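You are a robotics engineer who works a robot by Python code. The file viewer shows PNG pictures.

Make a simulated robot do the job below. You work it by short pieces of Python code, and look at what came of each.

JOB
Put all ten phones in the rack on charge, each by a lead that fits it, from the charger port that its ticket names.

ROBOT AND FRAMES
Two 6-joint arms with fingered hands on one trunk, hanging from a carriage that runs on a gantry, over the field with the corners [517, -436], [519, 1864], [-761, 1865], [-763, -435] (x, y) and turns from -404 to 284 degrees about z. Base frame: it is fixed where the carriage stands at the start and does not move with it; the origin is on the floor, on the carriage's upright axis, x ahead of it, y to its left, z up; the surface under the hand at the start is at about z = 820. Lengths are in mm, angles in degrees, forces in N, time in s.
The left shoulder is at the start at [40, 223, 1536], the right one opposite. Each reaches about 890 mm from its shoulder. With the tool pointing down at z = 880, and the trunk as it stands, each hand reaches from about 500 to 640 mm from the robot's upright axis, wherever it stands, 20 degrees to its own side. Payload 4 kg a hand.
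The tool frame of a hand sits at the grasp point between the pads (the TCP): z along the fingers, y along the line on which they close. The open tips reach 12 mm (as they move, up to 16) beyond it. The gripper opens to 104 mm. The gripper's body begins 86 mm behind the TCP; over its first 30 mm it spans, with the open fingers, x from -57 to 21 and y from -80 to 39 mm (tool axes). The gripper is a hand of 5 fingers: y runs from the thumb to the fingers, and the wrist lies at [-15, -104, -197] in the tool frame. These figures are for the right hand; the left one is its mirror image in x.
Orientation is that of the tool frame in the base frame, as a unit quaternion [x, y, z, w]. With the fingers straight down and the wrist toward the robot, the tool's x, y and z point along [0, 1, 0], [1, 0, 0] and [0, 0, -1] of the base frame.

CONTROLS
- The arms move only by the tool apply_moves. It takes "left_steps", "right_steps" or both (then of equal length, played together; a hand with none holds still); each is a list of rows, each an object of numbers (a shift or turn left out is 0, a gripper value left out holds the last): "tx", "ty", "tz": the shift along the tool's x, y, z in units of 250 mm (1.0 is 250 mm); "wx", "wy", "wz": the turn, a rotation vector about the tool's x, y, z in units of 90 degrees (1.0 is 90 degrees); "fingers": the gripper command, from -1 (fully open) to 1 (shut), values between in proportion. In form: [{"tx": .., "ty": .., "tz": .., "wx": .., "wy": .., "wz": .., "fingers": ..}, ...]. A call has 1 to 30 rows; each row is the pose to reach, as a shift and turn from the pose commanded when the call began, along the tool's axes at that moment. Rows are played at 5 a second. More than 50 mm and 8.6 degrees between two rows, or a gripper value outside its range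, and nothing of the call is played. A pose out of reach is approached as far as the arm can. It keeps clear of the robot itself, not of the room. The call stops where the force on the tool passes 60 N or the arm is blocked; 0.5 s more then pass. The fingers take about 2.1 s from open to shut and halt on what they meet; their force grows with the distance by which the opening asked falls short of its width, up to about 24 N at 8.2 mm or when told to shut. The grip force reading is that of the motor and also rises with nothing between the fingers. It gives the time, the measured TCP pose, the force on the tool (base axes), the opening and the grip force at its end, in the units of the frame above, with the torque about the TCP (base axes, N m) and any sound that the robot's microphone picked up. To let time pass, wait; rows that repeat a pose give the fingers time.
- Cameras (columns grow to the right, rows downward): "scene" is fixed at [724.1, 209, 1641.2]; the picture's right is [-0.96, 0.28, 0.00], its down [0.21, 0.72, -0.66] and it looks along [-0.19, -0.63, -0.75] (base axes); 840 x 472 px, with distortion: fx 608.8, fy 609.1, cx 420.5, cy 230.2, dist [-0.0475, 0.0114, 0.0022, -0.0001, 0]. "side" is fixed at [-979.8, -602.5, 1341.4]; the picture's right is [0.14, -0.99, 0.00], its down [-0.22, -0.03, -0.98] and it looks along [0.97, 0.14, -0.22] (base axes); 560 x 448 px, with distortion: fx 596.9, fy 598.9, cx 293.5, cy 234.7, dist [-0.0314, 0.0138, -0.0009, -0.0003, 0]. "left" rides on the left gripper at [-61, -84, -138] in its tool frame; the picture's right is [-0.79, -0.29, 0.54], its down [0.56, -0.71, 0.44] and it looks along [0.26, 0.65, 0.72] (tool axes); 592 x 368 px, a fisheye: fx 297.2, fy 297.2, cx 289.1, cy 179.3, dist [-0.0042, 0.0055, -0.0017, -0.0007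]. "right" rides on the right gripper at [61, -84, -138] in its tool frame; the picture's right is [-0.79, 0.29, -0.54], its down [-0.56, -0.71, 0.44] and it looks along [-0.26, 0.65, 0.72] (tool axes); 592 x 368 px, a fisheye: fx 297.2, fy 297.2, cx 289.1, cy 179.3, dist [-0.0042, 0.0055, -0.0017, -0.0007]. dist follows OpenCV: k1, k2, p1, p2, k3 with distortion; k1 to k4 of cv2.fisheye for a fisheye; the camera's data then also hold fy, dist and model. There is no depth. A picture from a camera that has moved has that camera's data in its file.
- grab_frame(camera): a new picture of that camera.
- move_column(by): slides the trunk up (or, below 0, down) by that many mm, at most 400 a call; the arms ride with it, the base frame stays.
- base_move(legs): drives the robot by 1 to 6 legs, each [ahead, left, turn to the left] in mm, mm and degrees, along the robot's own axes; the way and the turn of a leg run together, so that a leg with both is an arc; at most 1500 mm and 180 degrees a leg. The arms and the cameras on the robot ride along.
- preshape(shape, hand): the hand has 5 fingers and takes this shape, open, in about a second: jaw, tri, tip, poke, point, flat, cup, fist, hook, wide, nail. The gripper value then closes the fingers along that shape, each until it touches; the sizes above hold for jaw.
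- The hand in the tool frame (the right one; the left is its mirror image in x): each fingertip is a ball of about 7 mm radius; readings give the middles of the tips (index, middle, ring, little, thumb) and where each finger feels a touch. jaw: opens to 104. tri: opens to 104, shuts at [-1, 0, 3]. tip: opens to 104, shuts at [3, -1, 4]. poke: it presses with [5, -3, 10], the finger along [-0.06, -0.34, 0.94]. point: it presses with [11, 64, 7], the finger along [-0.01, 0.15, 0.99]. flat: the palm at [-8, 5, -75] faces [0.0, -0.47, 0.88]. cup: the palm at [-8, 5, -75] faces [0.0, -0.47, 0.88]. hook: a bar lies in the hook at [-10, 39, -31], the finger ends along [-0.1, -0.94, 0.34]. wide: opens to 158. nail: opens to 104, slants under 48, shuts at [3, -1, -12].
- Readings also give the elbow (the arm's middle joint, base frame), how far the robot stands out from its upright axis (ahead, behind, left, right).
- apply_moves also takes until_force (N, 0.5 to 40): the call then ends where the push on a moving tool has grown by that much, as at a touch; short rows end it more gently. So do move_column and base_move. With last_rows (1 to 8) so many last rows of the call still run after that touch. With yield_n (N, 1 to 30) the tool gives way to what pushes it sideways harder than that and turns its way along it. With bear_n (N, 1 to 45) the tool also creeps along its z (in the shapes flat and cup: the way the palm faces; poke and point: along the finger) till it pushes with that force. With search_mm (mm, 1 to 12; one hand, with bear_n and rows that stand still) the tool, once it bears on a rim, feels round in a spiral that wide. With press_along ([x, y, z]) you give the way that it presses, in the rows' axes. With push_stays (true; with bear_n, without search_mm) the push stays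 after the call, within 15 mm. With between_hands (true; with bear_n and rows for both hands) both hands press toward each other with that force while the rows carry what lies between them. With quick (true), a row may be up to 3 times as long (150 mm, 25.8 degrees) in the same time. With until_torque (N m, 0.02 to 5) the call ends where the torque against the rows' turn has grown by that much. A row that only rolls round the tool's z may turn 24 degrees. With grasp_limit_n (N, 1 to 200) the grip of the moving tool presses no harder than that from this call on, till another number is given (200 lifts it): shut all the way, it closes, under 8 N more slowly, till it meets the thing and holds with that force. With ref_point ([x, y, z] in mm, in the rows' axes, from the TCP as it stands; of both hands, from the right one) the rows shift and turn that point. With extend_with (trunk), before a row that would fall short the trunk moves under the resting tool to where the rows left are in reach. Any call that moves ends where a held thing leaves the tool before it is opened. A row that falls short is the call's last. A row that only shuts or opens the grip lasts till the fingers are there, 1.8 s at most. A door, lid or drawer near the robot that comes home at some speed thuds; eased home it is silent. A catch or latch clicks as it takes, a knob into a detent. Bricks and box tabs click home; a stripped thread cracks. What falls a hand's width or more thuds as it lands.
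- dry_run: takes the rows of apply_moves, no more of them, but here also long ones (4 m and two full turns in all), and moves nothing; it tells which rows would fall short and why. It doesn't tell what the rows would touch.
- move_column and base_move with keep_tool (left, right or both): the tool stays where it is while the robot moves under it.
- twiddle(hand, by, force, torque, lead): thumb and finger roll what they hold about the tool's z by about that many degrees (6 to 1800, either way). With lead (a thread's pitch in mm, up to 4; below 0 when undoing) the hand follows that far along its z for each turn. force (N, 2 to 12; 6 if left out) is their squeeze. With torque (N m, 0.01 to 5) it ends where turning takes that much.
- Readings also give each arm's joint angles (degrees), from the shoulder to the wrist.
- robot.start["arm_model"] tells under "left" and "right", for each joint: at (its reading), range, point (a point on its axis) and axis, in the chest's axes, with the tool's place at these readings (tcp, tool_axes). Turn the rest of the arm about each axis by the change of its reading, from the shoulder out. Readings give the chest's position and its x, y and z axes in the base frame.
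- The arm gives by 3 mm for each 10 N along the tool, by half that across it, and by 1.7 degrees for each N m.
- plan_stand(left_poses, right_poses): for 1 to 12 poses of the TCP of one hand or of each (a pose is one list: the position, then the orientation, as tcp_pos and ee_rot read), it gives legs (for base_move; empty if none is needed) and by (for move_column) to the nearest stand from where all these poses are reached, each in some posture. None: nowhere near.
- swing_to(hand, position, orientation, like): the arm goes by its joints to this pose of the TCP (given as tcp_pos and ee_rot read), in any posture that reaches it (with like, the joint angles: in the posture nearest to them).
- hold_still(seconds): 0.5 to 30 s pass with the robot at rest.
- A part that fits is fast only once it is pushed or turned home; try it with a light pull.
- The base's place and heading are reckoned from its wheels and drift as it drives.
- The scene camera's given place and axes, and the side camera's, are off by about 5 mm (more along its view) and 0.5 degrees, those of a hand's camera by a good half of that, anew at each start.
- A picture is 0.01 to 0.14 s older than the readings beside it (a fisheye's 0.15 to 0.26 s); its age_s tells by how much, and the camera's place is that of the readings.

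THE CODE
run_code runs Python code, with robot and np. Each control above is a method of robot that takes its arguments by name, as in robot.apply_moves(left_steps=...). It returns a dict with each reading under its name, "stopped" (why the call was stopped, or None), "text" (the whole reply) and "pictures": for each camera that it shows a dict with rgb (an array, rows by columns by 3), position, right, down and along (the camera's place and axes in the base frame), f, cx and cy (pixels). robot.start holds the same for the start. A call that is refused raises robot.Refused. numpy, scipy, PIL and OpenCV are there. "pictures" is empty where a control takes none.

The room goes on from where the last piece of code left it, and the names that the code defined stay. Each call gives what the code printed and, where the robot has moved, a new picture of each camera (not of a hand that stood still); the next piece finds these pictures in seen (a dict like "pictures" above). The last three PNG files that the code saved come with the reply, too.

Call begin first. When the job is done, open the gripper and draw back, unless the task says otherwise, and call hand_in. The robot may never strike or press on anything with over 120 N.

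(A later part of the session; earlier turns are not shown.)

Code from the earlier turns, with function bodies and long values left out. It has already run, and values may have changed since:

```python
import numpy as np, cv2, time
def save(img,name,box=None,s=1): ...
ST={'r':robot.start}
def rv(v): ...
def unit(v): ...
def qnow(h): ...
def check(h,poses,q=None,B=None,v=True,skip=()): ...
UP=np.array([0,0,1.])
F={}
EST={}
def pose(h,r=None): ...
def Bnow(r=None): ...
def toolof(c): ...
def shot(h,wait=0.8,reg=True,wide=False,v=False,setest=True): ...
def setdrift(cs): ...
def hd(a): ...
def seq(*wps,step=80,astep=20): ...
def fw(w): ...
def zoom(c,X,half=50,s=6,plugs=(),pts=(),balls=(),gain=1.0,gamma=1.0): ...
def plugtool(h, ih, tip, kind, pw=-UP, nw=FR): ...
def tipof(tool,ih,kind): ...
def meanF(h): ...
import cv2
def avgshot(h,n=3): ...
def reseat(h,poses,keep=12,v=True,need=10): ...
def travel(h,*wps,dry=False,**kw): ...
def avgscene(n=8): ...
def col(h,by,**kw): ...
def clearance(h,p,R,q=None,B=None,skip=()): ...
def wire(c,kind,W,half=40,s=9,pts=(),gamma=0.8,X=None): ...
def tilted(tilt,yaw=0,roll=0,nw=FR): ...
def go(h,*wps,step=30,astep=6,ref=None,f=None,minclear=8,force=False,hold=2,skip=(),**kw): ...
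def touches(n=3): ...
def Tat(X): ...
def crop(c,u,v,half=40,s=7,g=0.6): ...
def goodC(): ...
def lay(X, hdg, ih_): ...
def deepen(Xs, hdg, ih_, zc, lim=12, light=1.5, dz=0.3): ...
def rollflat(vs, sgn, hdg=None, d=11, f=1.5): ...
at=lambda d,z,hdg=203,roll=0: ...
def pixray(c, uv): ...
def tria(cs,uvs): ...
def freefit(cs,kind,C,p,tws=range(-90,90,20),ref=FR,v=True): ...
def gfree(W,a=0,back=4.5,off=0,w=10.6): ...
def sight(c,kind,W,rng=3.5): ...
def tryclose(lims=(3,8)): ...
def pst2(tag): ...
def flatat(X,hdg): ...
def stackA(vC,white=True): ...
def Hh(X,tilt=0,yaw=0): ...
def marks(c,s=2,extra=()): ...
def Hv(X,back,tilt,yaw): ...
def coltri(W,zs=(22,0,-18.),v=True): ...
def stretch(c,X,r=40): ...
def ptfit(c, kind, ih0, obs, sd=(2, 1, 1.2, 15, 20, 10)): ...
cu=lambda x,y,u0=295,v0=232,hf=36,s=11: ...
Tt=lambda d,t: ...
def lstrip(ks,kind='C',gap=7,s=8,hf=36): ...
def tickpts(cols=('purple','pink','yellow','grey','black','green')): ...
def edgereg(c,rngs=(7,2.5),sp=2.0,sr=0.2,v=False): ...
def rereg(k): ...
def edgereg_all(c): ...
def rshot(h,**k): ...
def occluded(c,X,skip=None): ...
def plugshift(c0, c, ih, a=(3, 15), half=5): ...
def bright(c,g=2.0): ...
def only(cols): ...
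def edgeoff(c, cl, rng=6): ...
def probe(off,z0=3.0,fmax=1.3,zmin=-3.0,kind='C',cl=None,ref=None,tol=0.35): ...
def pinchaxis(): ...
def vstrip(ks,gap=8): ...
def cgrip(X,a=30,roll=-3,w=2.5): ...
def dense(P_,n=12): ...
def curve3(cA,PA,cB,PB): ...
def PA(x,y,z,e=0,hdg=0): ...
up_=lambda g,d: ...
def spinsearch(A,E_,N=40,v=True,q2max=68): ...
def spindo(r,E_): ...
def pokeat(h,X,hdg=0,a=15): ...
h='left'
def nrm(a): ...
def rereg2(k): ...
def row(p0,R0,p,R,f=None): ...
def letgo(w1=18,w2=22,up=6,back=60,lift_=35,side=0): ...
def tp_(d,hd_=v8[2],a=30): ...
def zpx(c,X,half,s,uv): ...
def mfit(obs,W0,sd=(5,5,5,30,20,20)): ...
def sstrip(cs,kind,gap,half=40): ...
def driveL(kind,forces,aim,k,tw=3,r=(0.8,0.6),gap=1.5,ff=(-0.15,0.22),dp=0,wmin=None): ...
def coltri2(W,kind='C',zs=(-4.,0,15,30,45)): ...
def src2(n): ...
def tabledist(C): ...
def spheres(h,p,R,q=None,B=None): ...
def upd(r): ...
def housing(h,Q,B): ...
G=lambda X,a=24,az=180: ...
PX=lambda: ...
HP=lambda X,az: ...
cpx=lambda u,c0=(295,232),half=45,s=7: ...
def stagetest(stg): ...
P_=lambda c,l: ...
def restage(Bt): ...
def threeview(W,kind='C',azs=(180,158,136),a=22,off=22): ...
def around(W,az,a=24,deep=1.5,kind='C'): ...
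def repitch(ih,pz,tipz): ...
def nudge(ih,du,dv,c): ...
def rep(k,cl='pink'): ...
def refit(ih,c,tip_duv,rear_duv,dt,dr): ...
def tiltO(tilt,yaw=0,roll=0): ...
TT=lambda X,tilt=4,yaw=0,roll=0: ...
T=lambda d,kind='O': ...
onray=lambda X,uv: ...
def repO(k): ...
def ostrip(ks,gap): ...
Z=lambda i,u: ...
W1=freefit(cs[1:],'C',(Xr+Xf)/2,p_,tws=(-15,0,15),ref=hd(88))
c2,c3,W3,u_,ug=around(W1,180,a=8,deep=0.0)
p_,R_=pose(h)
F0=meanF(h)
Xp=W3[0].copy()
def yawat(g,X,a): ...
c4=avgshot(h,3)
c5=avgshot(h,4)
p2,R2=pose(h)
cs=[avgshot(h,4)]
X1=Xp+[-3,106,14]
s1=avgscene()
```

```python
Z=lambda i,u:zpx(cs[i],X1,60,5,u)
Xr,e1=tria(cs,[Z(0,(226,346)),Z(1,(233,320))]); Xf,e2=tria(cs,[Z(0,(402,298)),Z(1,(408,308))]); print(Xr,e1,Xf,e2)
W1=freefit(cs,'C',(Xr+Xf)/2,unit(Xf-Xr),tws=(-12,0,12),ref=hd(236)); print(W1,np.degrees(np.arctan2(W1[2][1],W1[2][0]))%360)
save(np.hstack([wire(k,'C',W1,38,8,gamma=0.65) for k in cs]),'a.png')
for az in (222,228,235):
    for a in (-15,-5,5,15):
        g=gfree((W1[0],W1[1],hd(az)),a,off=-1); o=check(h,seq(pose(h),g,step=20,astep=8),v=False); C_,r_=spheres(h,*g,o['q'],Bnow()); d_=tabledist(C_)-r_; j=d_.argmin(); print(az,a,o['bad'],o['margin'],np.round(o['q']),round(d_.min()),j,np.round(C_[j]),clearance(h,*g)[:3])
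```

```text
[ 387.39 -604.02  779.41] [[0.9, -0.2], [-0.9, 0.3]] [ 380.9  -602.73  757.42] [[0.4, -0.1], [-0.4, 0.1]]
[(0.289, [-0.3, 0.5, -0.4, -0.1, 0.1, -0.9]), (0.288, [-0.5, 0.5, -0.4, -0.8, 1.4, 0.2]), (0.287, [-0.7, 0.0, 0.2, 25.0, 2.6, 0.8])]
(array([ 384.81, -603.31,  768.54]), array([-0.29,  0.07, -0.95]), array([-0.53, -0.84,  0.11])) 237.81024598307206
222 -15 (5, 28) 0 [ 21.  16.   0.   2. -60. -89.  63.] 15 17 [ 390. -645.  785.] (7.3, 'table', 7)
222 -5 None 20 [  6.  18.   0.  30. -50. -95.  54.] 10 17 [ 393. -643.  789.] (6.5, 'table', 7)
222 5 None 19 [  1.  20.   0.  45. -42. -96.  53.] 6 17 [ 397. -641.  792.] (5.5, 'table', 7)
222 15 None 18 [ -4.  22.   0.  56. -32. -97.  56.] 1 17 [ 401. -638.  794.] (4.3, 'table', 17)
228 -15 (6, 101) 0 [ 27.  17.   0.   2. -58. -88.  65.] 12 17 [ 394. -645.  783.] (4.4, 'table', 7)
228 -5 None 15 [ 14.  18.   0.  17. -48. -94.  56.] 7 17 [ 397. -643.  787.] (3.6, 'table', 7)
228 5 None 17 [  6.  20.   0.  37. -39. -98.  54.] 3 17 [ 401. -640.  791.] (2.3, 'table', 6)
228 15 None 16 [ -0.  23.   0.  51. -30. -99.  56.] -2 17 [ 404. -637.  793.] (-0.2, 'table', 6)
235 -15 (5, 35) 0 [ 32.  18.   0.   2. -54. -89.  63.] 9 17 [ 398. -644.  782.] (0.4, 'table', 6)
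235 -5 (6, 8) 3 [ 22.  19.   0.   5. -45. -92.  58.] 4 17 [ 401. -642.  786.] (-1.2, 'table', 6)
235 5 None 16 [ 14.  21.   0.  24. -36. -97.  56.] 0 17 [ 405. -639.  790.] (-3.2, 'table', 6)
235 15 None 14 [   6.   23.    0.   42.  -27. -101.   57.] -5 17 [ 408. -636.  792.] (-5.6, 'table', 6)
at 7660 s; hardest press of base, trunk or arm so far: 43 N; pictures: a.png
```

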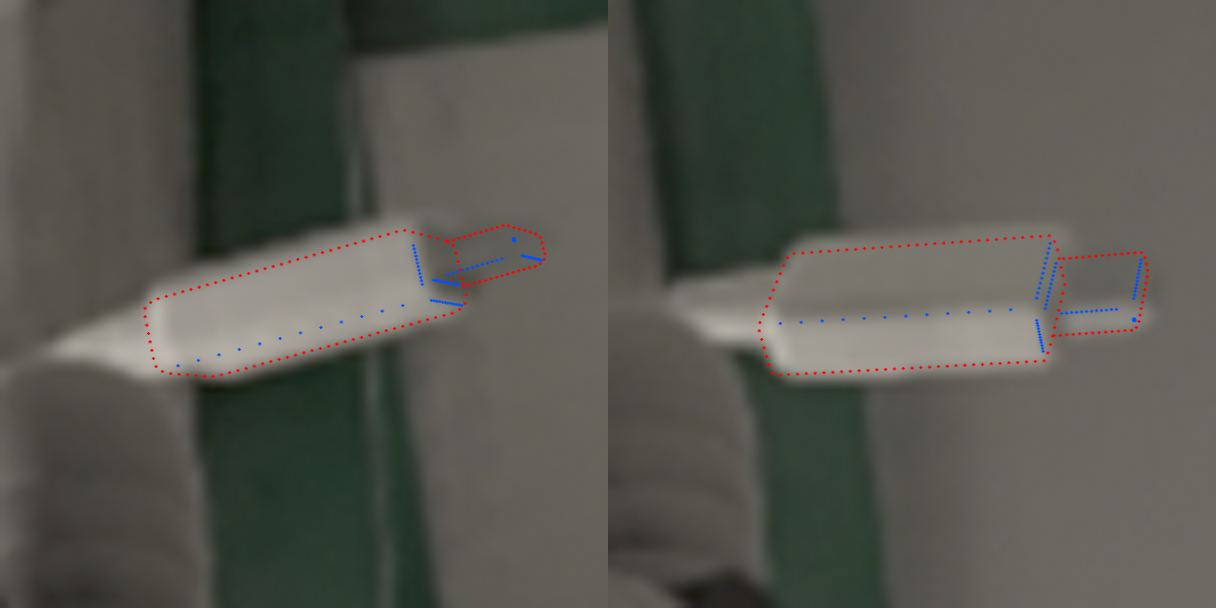

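```python
upd(robot.apply_moves(left_steps=[{'fingers':fw(24)}]*3)); EST[h]=None
go(h,gfree((W1[0],W1[1],hd(180)),12,off=36),gfree((W1[0],W1[1],hd(158)),8,off=28),step=8,astep=4,minclear=0)
c2,c3,W3,u_,ug=around(W1,158,a=8,deep=0.0); c4,t=tryclose(lims=(2.5,7))
save(np.hstack([wire(c3,'C',W3,42,7,gamma=0.65),crop(c4,295,232,42,7,0.6)]),'a.png')
pT,RT=toolof(c4); ihF=(np.array([-7,-3.,-12]),RT.T@W3[1],unit(np.cross(RT.T@W3[1],[0,1,0.]))); ihF=(ihF[0],ihF[1],ihF[2]*-np.sign(ihF[2][2])); print(ihF)
TF=lambda X,tilt=15,yaw=0:plugtool(h,ihF,np.array(X,float),'C',*tilted(tilt,yaw))
ws=[TF((365,-625,800),20,-15),TF((390,-670,900),25,-10),TF((480,-705,1050),25,-10),TF((600,-715,1170),25,-10)]; print([clearance(h,*g)[:3] for g in ws]); st_=travel(h,*ws,dry=True)
```

```text
slab 25 10
[ -7.99  -2.09 -11.92] [ 385.11 -602.96  768.79] [ 1.52 -0.33 17.02]
now [ -9.49  -1.38 -11.08] [293.13 231.29] [-0.53 -0.69] [291.61 232.22] None []
[ -4.    0.  -11.5] [ -1.8  -6.8 -13. ] 0.0 [[-6.4, 3.5, -11.8], [0.4, -11.3, -12.7]]
(array([ -7.,  -3., -12.]), array([-0.96, -0.25,  0.14]), array([-0.14,  0.  , -0.99]))
[(35.0, 'table', 10), (76.0, 'wally', 6), (41.0, 'wally', 6), (31.0, 'wally', 6)]
  stand [ -50. -120. 1390. -100.] poses 9 score 33 [-13  75  90  -3 -49  34]
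at 7678 s; hardest press of base, trunk or arm so far: 43 N; pictures: scene, left, side, a.png
```

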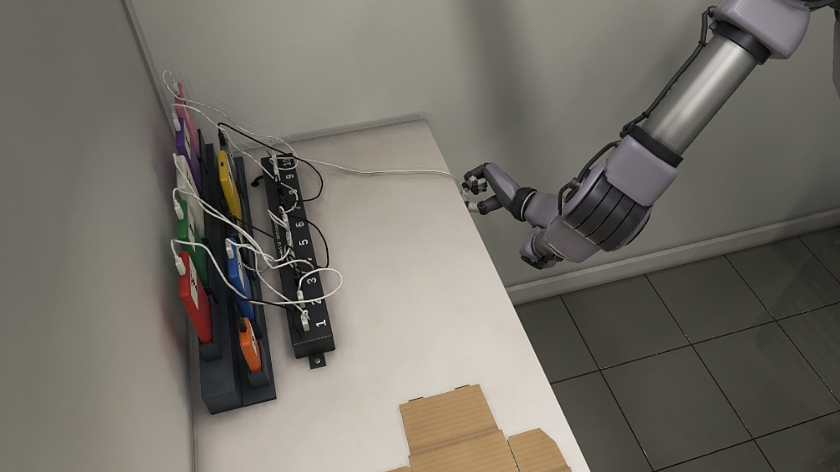

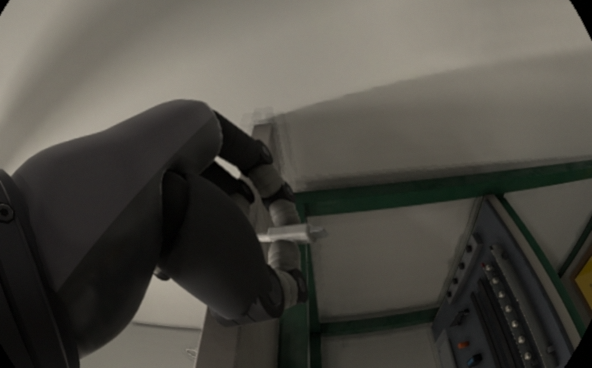

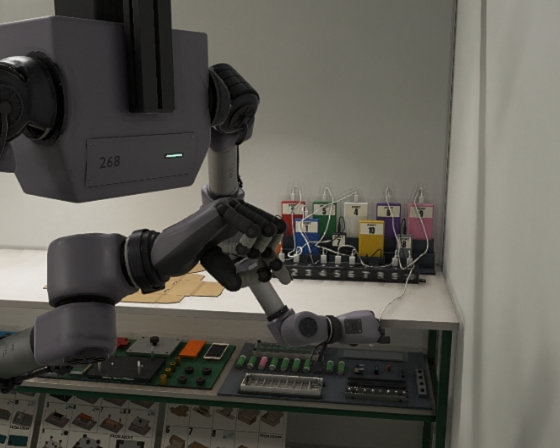

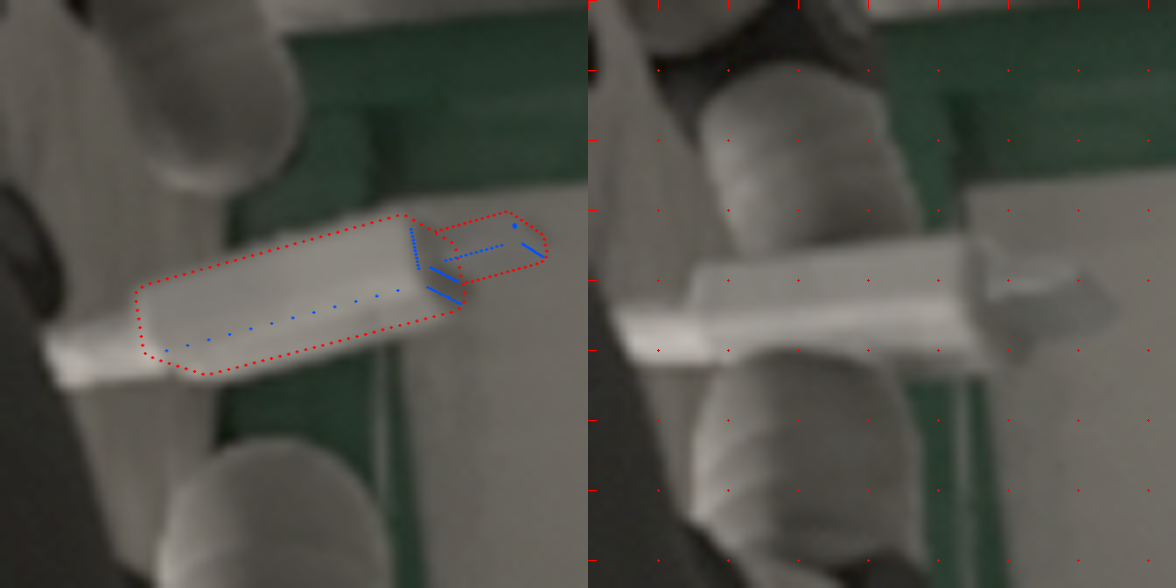

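```python
print(ST['r'][h+'_grip_force']); ws=[TF((376,-622,790),22,-15),TF((400,-670,900),25,-10),TF((490,-705,1040),25,-10),TF((600,-718,1140),25,-10)]
go(h,ws[0],step=8,astep=4,minclear=0); travel(h,*ws[1:],step=18,minclear=2); EST[h]=None; upd(robot.hold_still(seconds=1)); print(*touches(1),meanF(h),Bnow(),np.round(qnow(h)))
c1=avgshot(h,3); s1=avgscene(); sd_=shot('side',wait=0); save(np.hstack([s1['rgb'][0:230,160:420].repeat(4,0).repeat(4,1),cv2.resize(sd_['rgb'][140:300,340:460],(690,920),interpolation=cv2.INTER_CUBIC)]),'a.png')
```

```text
6.9
  stand [ -50. -120. 1340. -100.] poses 9 score 33 [-15  80  91   0 -50  37]
[ -3.4  -0.1 -12.1] [ -1.3  -6.8 -12.3] 0.0 [[-6.2, 3.5, -11.2], [-0.2, -10.7, -12.7]] [ 0.08  0.   -0.41] [ -50.22 -121.27 1340.8   -99.15] [ -3.  69.   0.  91.  -1. -52.  21.]
at 7694 s; hardest press of base, trunk or arm so far: 43 N; pictures: scene, right, left, side, a.png
```

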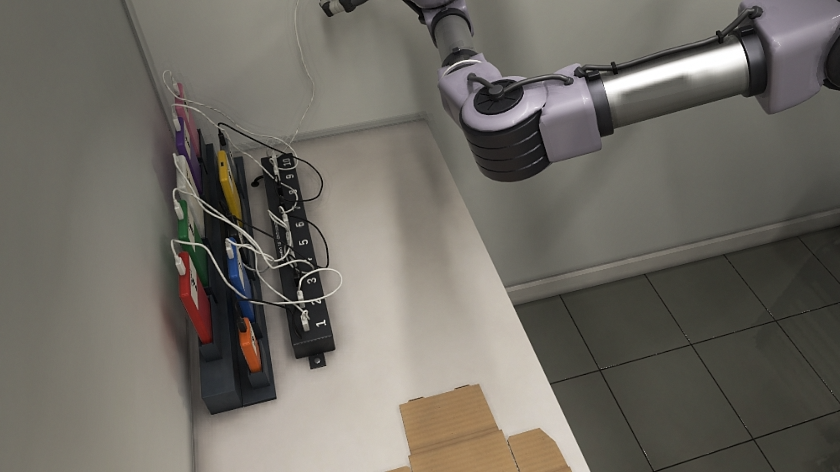

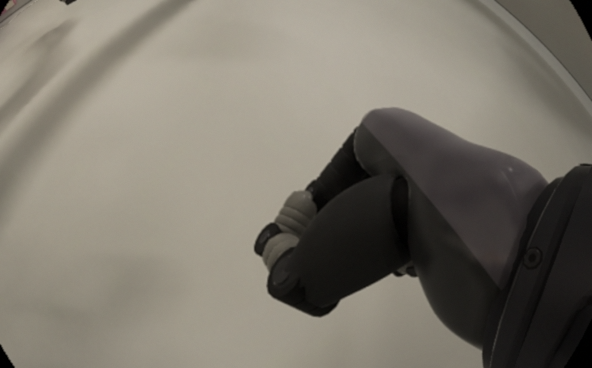

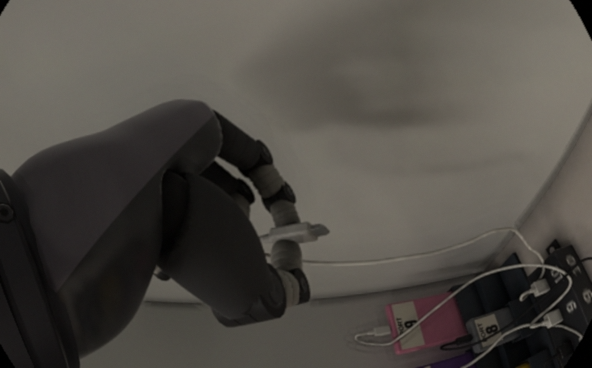

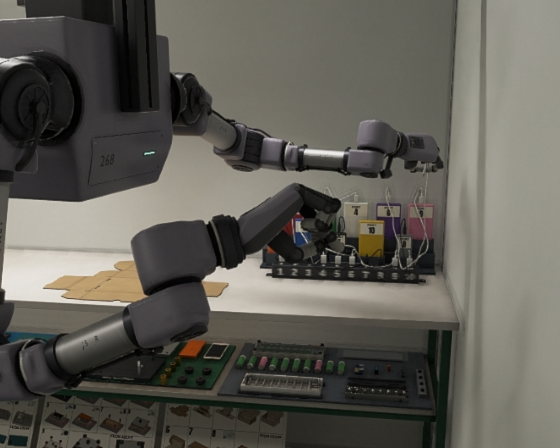

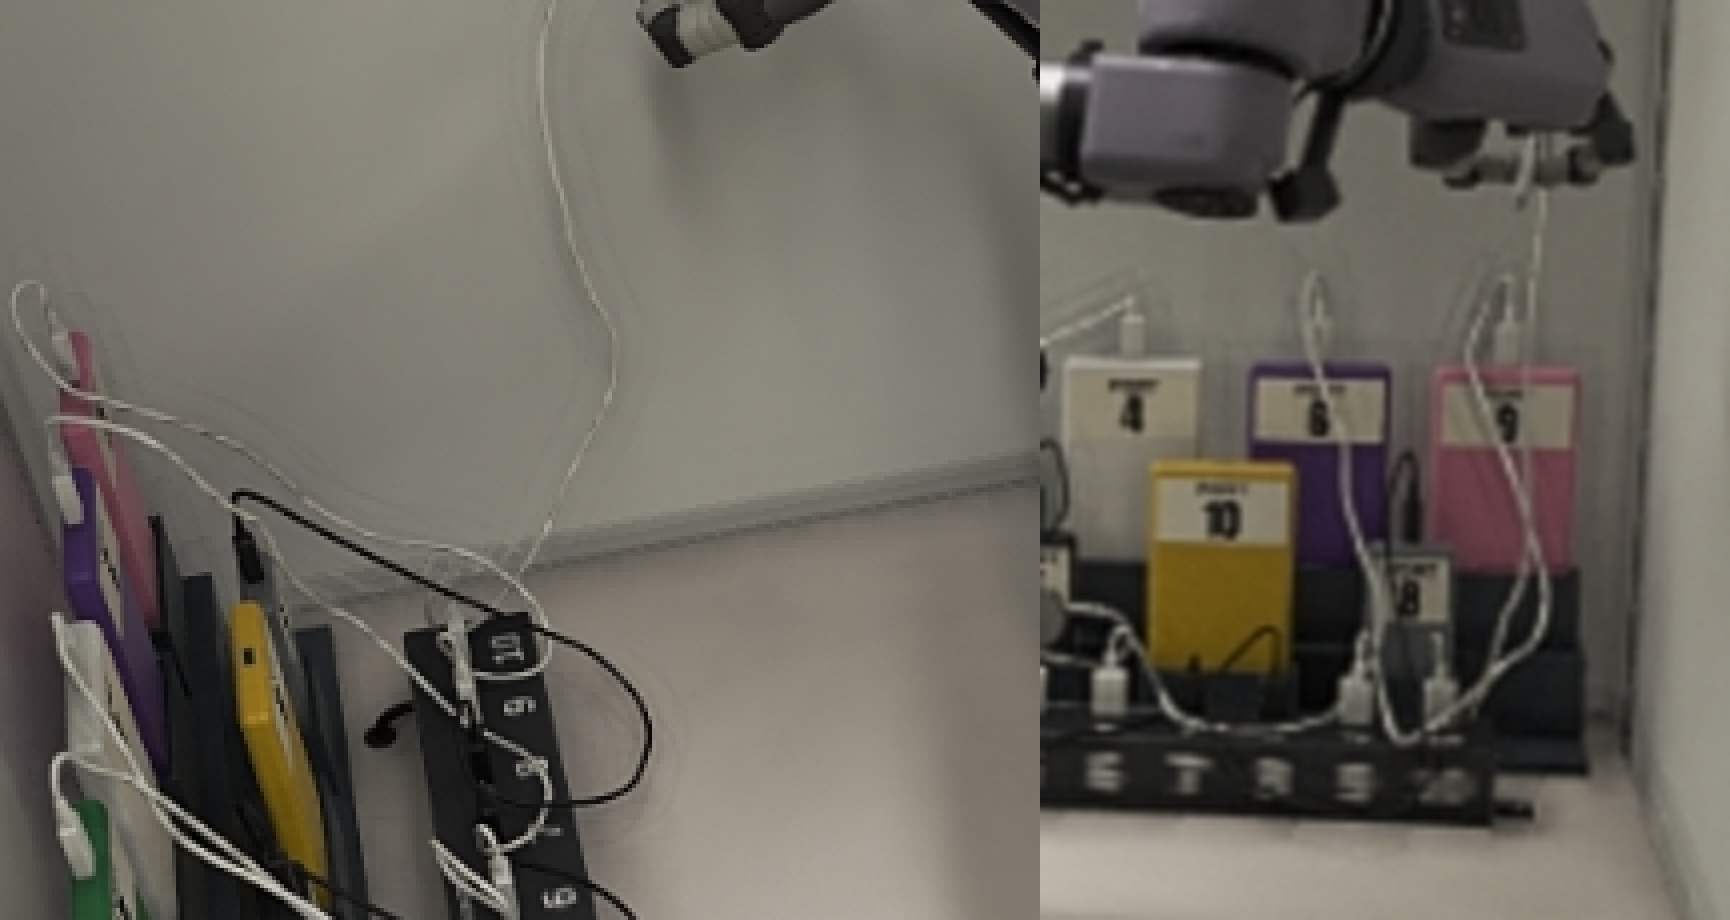

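```python
F0=meanF(h); ims=[]; p10=F['p10']['X']
for X in ((625,-722,1180),(640,-722,1215),(645,-722,1240)):
    r=go(h,TF(X,25,-10),step=6,minclear=2,until_force=1.2); upd(robot.hold_still(seconds=0.8)); dF=meanF(h)-F0; s1=avgscene(); sd_=shot('side',wait=0); print(X,r['stopped'],np.round(dF,2),np.round(qnow(h)))
    ims.append(np.vstack([zoom(s1,p10+[0,0,50],35,8,gamma=0.8),zoom(sd_,p10+[0,0,55],28,10,gamma=0.8)]))
    if r['stopped'] or np.linalg.norm(dF)>0.9: break
save(np.hstack(ims),'a.png')
```

```text
(625, -722, 1180) None [-0.12  0.4   0.04] [ -4.  77.   0.  89.   6. -49.  23.]
Traceback (most recent call last):
  File "code803", line 3, in <module>
    r=go(h,TF(X,25,-10),step=6,minclear=2,until_force=1.2); upd(robot.hold_still(seconds=0.8)); dF=meanF(h)-F0; s1=avgscene(); sd_=shot('side',wait=0); print(X,r['stopped'],np.round(dF,2),np.round(qnow(h)))
  File "code295", line 10, in go
    if not force and (o['bad'] or o['clear'][0]<min(minclear,c0-0.5) or o['jump']>45): raise RuntimeError('path refused %s'%o)
                                                                                       ^^^^^^^^^^^^^^^^^^^^^^^^^^^^^^^^^^^^^^^
RuntimeError: path refused {'n': 7, 'bad': (2, 2), 'margin': 56, 'jump': 9, 'clear': (24.0, 'wally', 6, 0), 'q': array([  1.,  78.,   0.,  87.,  12., -49.,  16.])}
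at 7697 s; hardest press of base, trunk or arm so far: 43 N; pictures: scene, left, side
```

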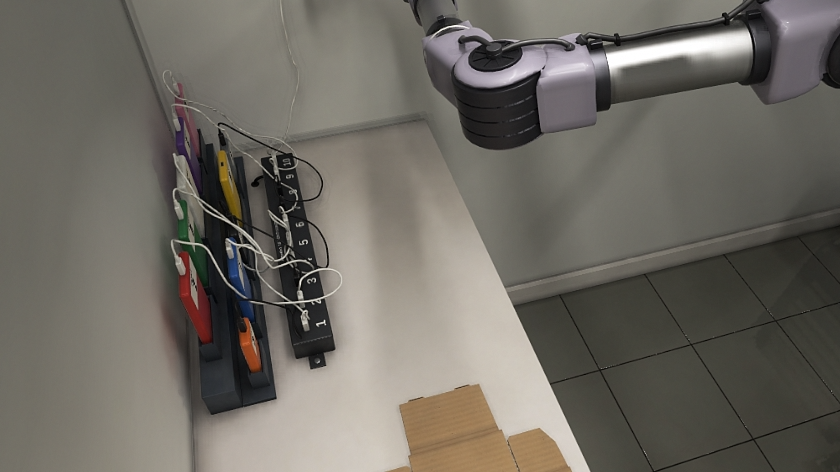

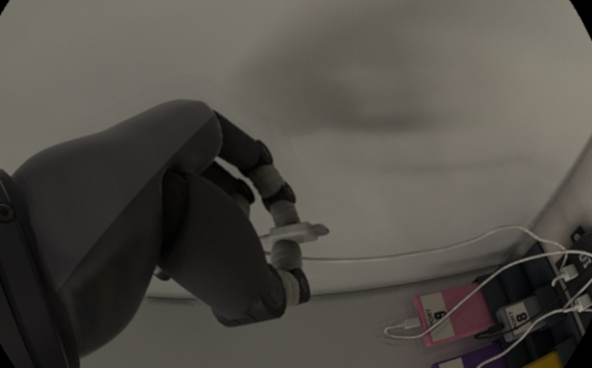

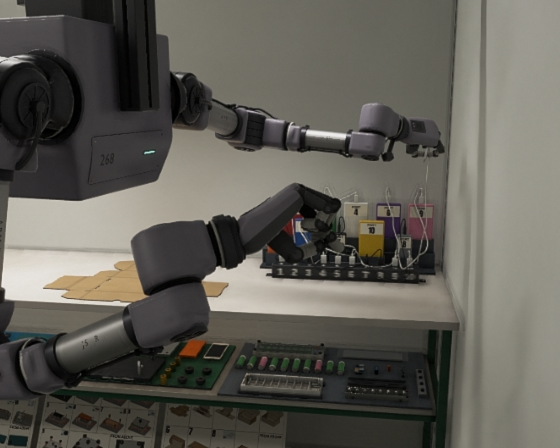

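```python
for i in range(3):
    r=col(h,25,until_force=1.2); upd(robot.hold_still(seconds=0.8)); dF=meanF(h)-F0; s1=avgscene(); sd_=shot('side',wait=0); print(np.round(tipof(pose(h),ihF,'C')),r['stopped'],np.round(dF,2))
    ims.append(np.vstack([zoom(s1,p10+[0,0,50],35,8,gamma=0.8),zoom(sd_,p10+[0,0,55],28,10,gamma=0.8)]))
    if r['stopped'] or np.linalg.norm(dF)>0.9: break
save(np.hstack(ims[-3:]),'a.png'); c1=avgshot(h,4); save(zoom(c1,p10+[0,0,60],60,8,gamma=0.5),'b.png')
```

```text
[ 624. -722. 1204.] None [-0.66  0.31  0.28]
[ 623. -722. 1229.] None [-0.42 -0.24  0.2 ]
[ 624. -723. 1254.] None [-0.7  -0.08  0.32]
at 7707 s; hardest press of base, trunk or arm so far: 43 N; pictures: scene, right, left, side, a.png, b.png
```

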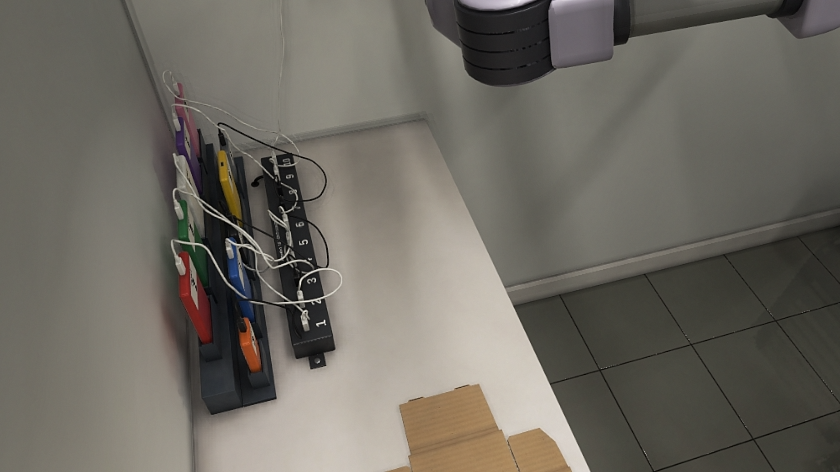

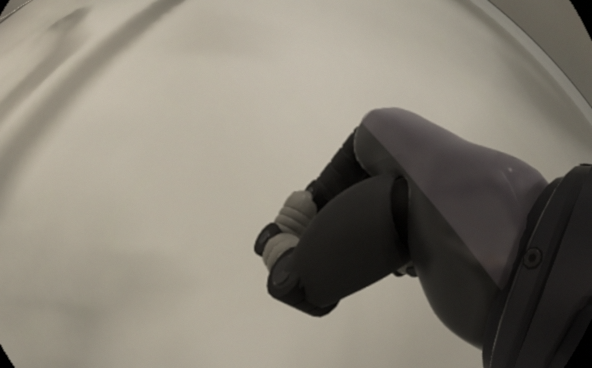

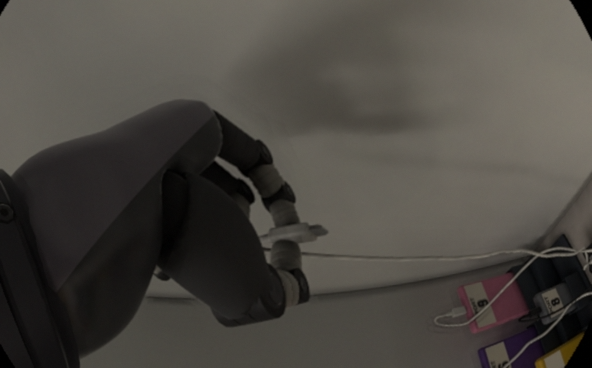

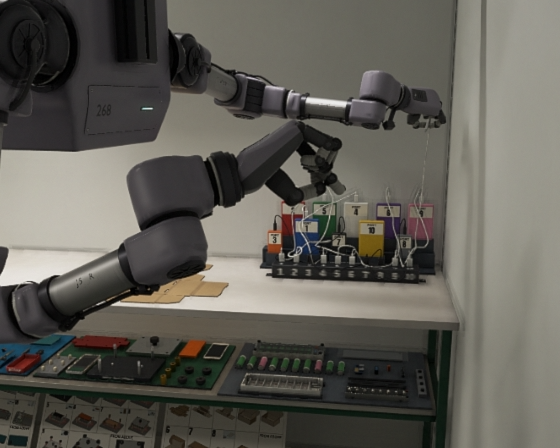

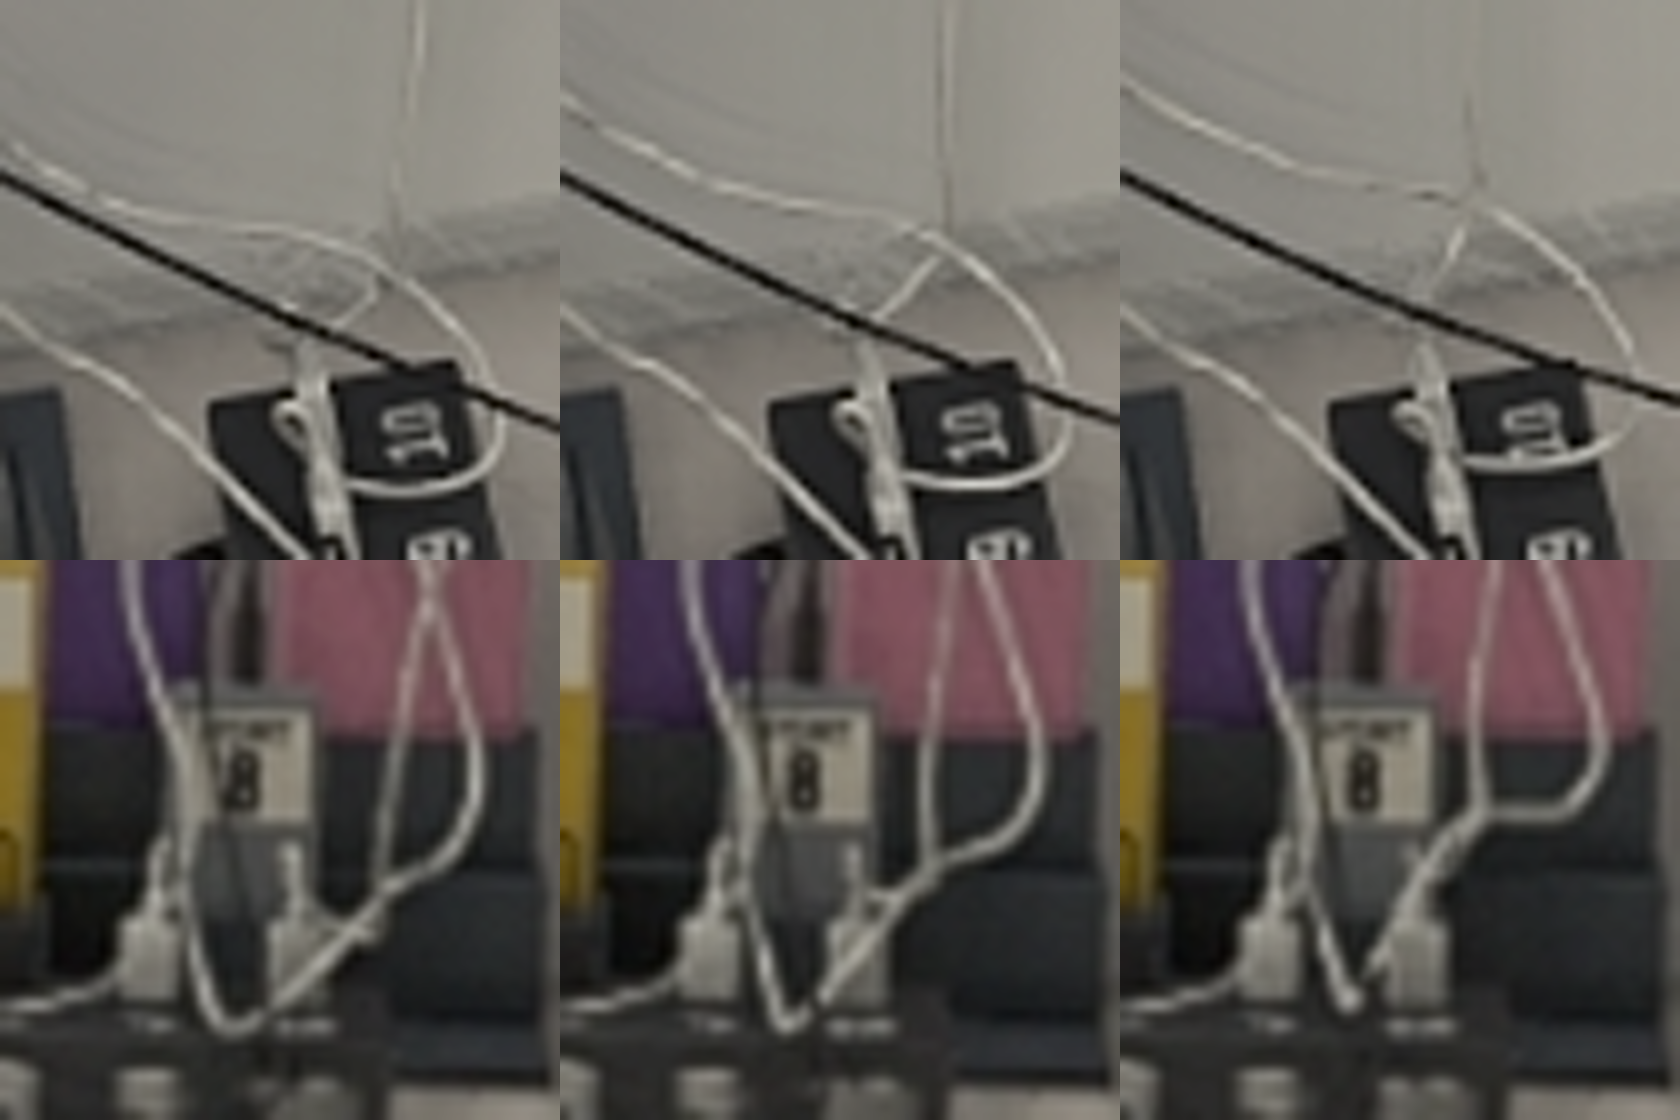

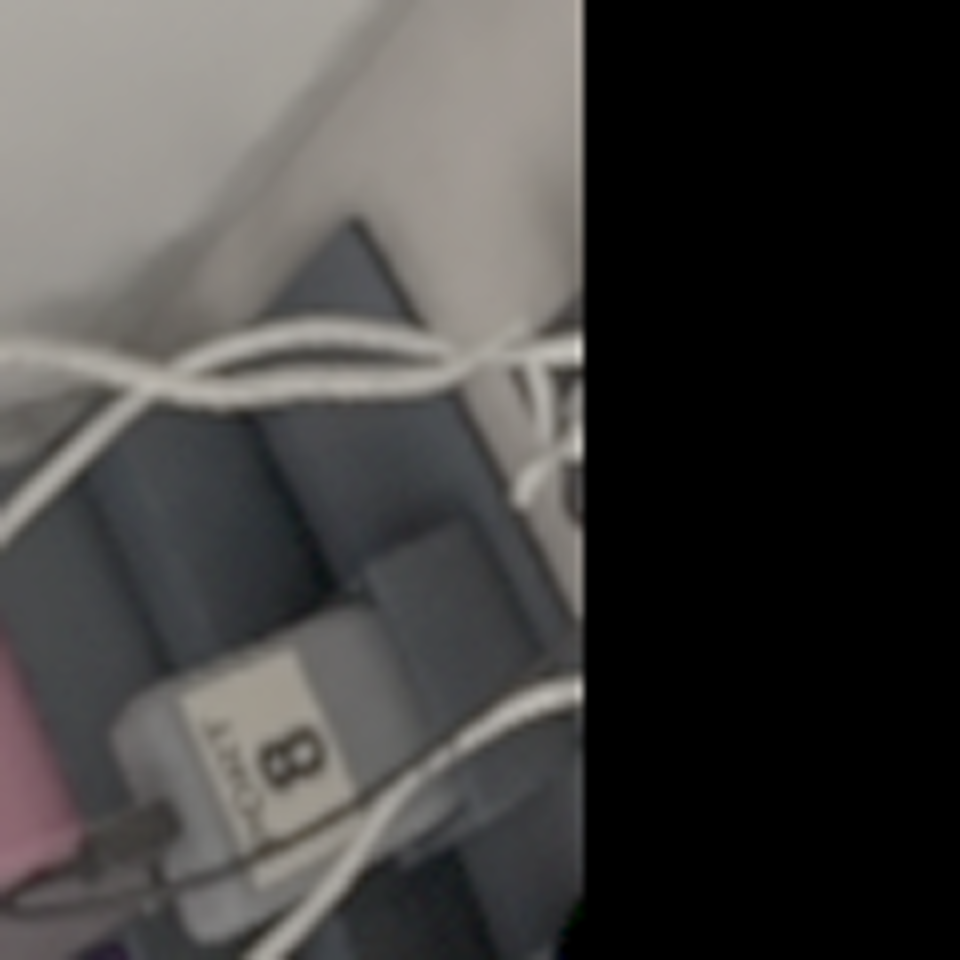

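```python
ims=[]; F0=meanF(h)
for i in range(3):
    r=col(h,13,until_force=1.2); upd(robot.hold_still(seconds=0.8)); dF=meanF(h)-F0; s1=avgscene(); sd_=shot('side',wait=0); print(np.round(tipof(pose(h),ihF,'C')),r['stopped'],np.round(dF,2),*touches(1))
    ims.append(np.vstack([zoom(s1,p10+[0,0,50],28,10,gamma=0.8),zoom(sd_,p10+[0,0,55],28,10,gamma=0.8)]))
    if r['stopped'] or dF[2]<-0.7: break
save(np.hstack(ims[-3:]),'a.png')
```

```text
[ 624. -721. 1267.] None [-0.35  0.31 -0.02] [ -4.3  -0.5 -12.1] [ -1.7  -7.1 -12.7] 0.0 [[-6.0, 4.4, -12.1], [-0.2, -10.7, -12.7]]
[ 624. -721. 1279.] None [ 0.09  0.46 -0.42] [ -4.5  -0.3 -11.9] [ -1.6  -6.9 -12. ] 0.0 [[-6.0, 4.4, -12.1], [-0.2, -10.7, -12.7]]
[ 623. -722. 1293.] None [ 0.27  0.28 -0.65] [ -4.5  -0.5 -11.9] [ -2.4  -7.5 -11.7] 0.0 [[-5.5, 4.4, -11.1], [-0.2, -10.7, -12.7]]
at 7715 s; hardest press of base, trunk or arm so far: 43 N; pictures: scene, right, left, side, a.png
```

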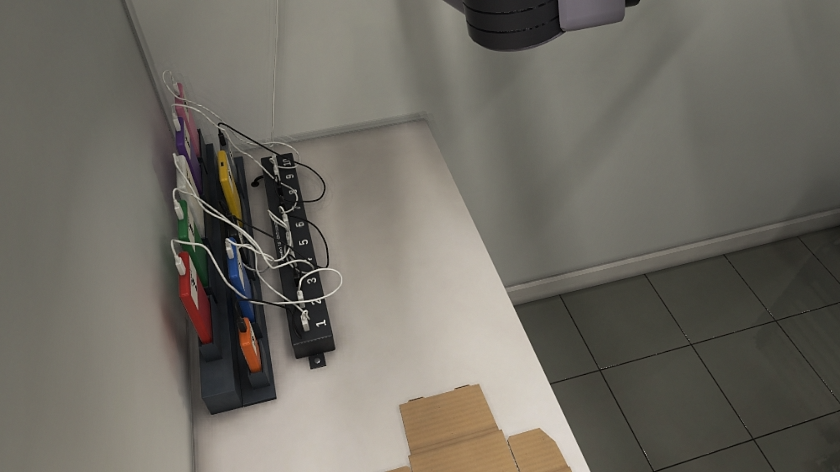

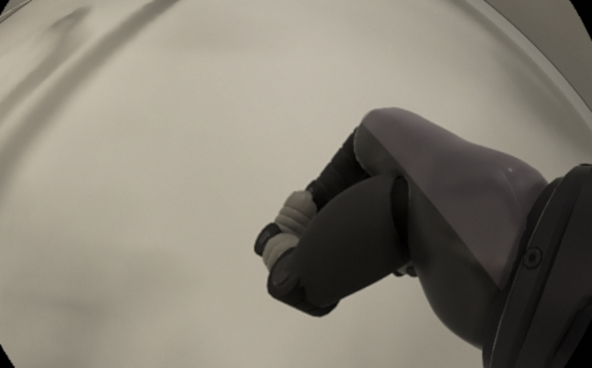

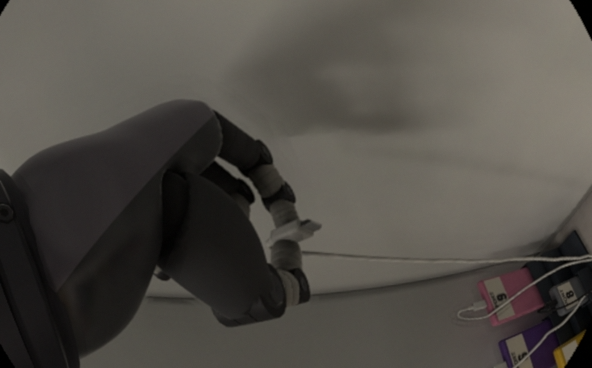

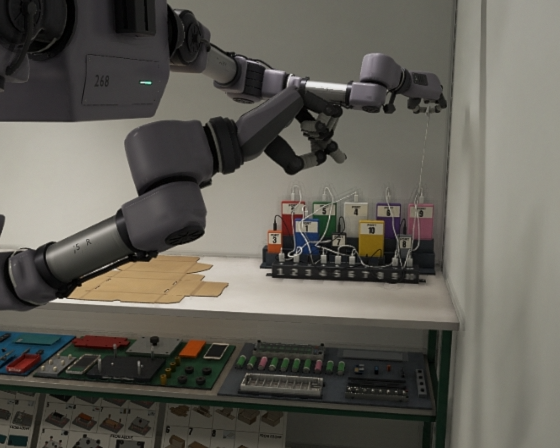

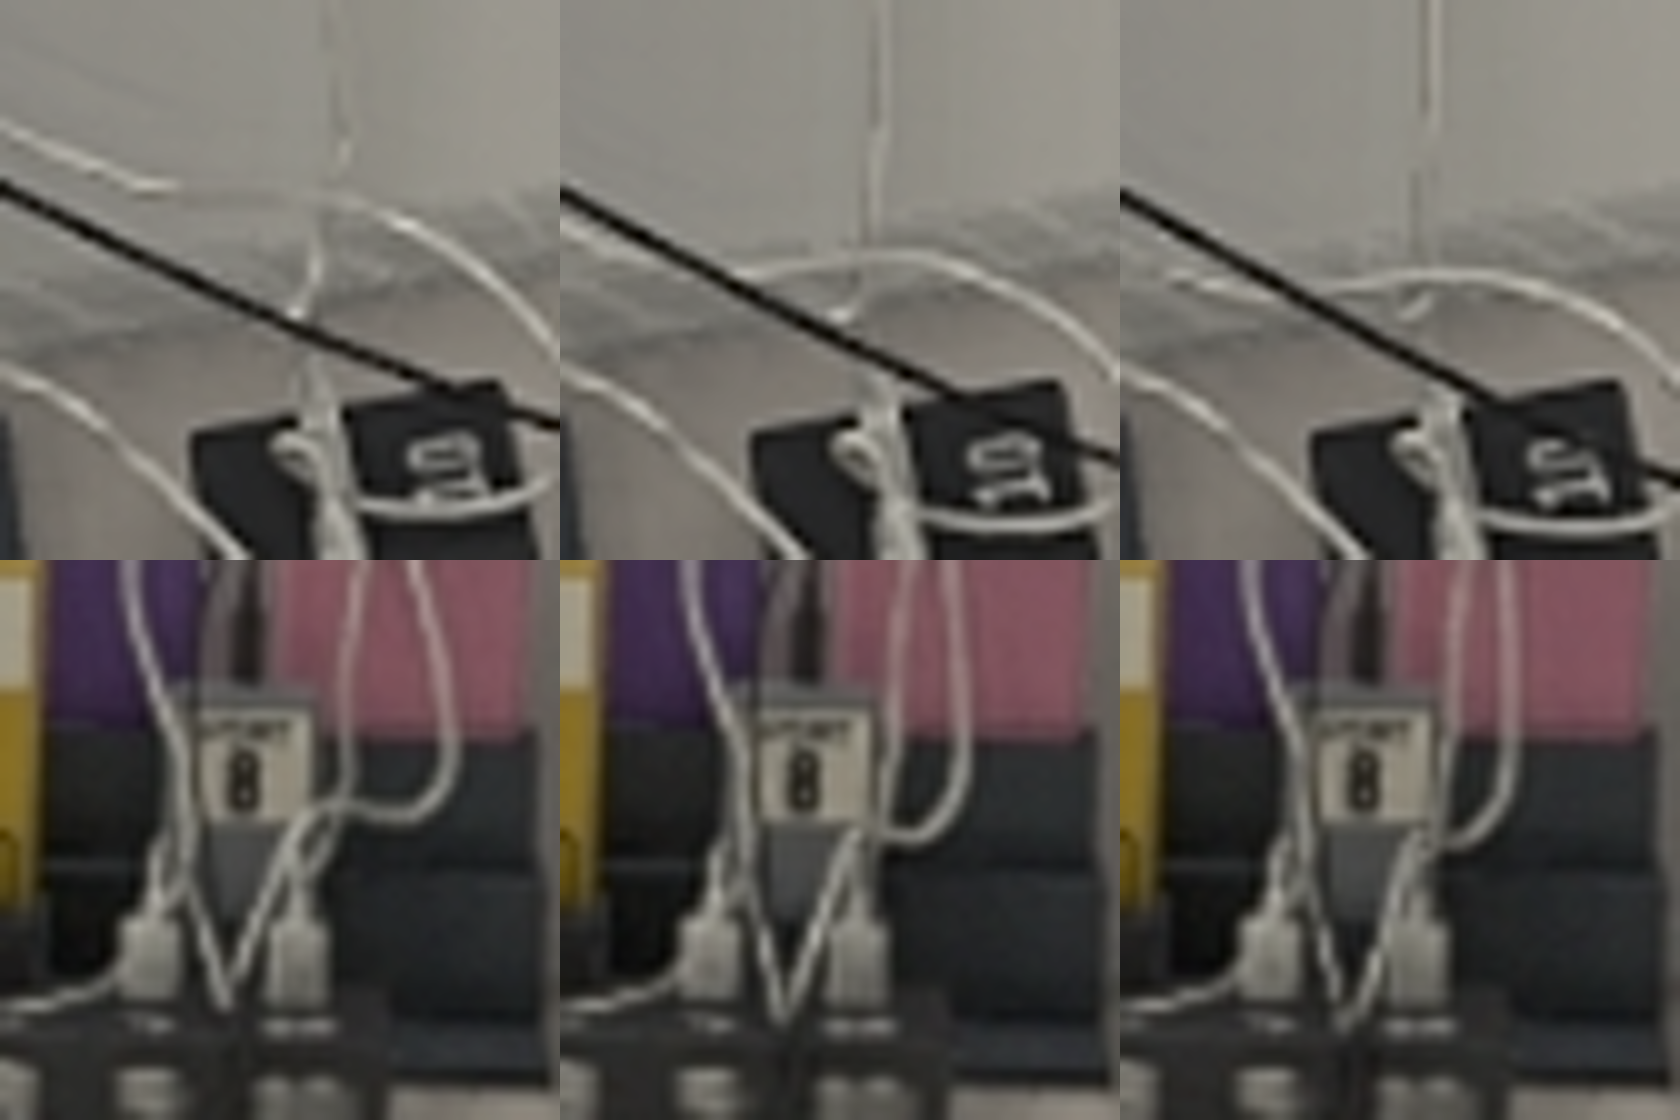

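```python
col(h,-22); PF=lambda X,tilt,yaw:TF(np.array(X,float)+22.75*tilted(tilt,yaw)[0],tilt,yaw)
ws=[PF((537,-712,1250),25,-10),PF((430,-700,1160),22,-10),PF((362,-690,1040),18,-8),PF((345,-680,905),15,-5),PF((355,-672,830),12,0)]
travel(h,*ws,step=15,minclear=2); EST[h]=None; upd(robot.hold_still(seconds=0.8)); F0=meanF(h); print(*touches(1),F0,Bnow(),np.round(qnow(h)))
ps=seq(pose(h),PF((385,-668,740),10,0),gfree((np.array([388,-668,740.]),-UP,hd(212)),22),gfree((np.array([388,-668,740.]),-UP,hd(155)),22)); reseat(h,ps,keep=18,need=12); EST[h]=None; c1=rshot(h,wide=True); print(c1['n'],Bnow())
if c1['n']>=5: setdrift([c1])
for X in ((372,-670,785),(383,-668,760),(386,-668,745)):
    r=go(h,PF(X,8,0),step=6,minclear=0,until_force=1.2); upd(robot.hold_still(seconds=0.7)); print(X,r['stopped'],np.round(meanF(h)-F0,2))
    if r['stopped']: break
s1=avgscene(); c4=avgshot(h,3); save(s1['rgb'],'b.png',(240,110,500,240),6); save(crop(c4,295,232,42,7,0.6),'a.png')
```

```text
stand [ -50.  -70. 1340. -100.] poses 13 score 22 [ 17  10  39 -94 -55  59]
[ -5.1  -0.3 -12. ] [ -1.6  -7.7 -12.1] 0.0 [[-5.5, 4.4, -11.1], [-0.2, -10.7, -12.7]] [-0.26 -0.06  0.16] [ -49.87  -69.27 1339.7   -99.93] [ 18.  10.   0.  38. -95. -55.  60.]
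reseat 28 [ -50. -220. 1340. -110.] way 28 [-19  15  77 -78 -68  55] [ -22   23   58 -104  -48   91]
0 [ -50.49 -217.17 1339.6  -110.48]
(372, -670, 785) None [-0.09  0.42 -0.21]
(383, -668, 760) None [ 0.15 -0.09 -0.24]
(386, -668, 745) None [ 0.36 -0.17  0.02]
at 7748 s; hardest press of base, trunk or arm so far: 43 N; pictures: scene, right, left, side, b.png, a.png
```

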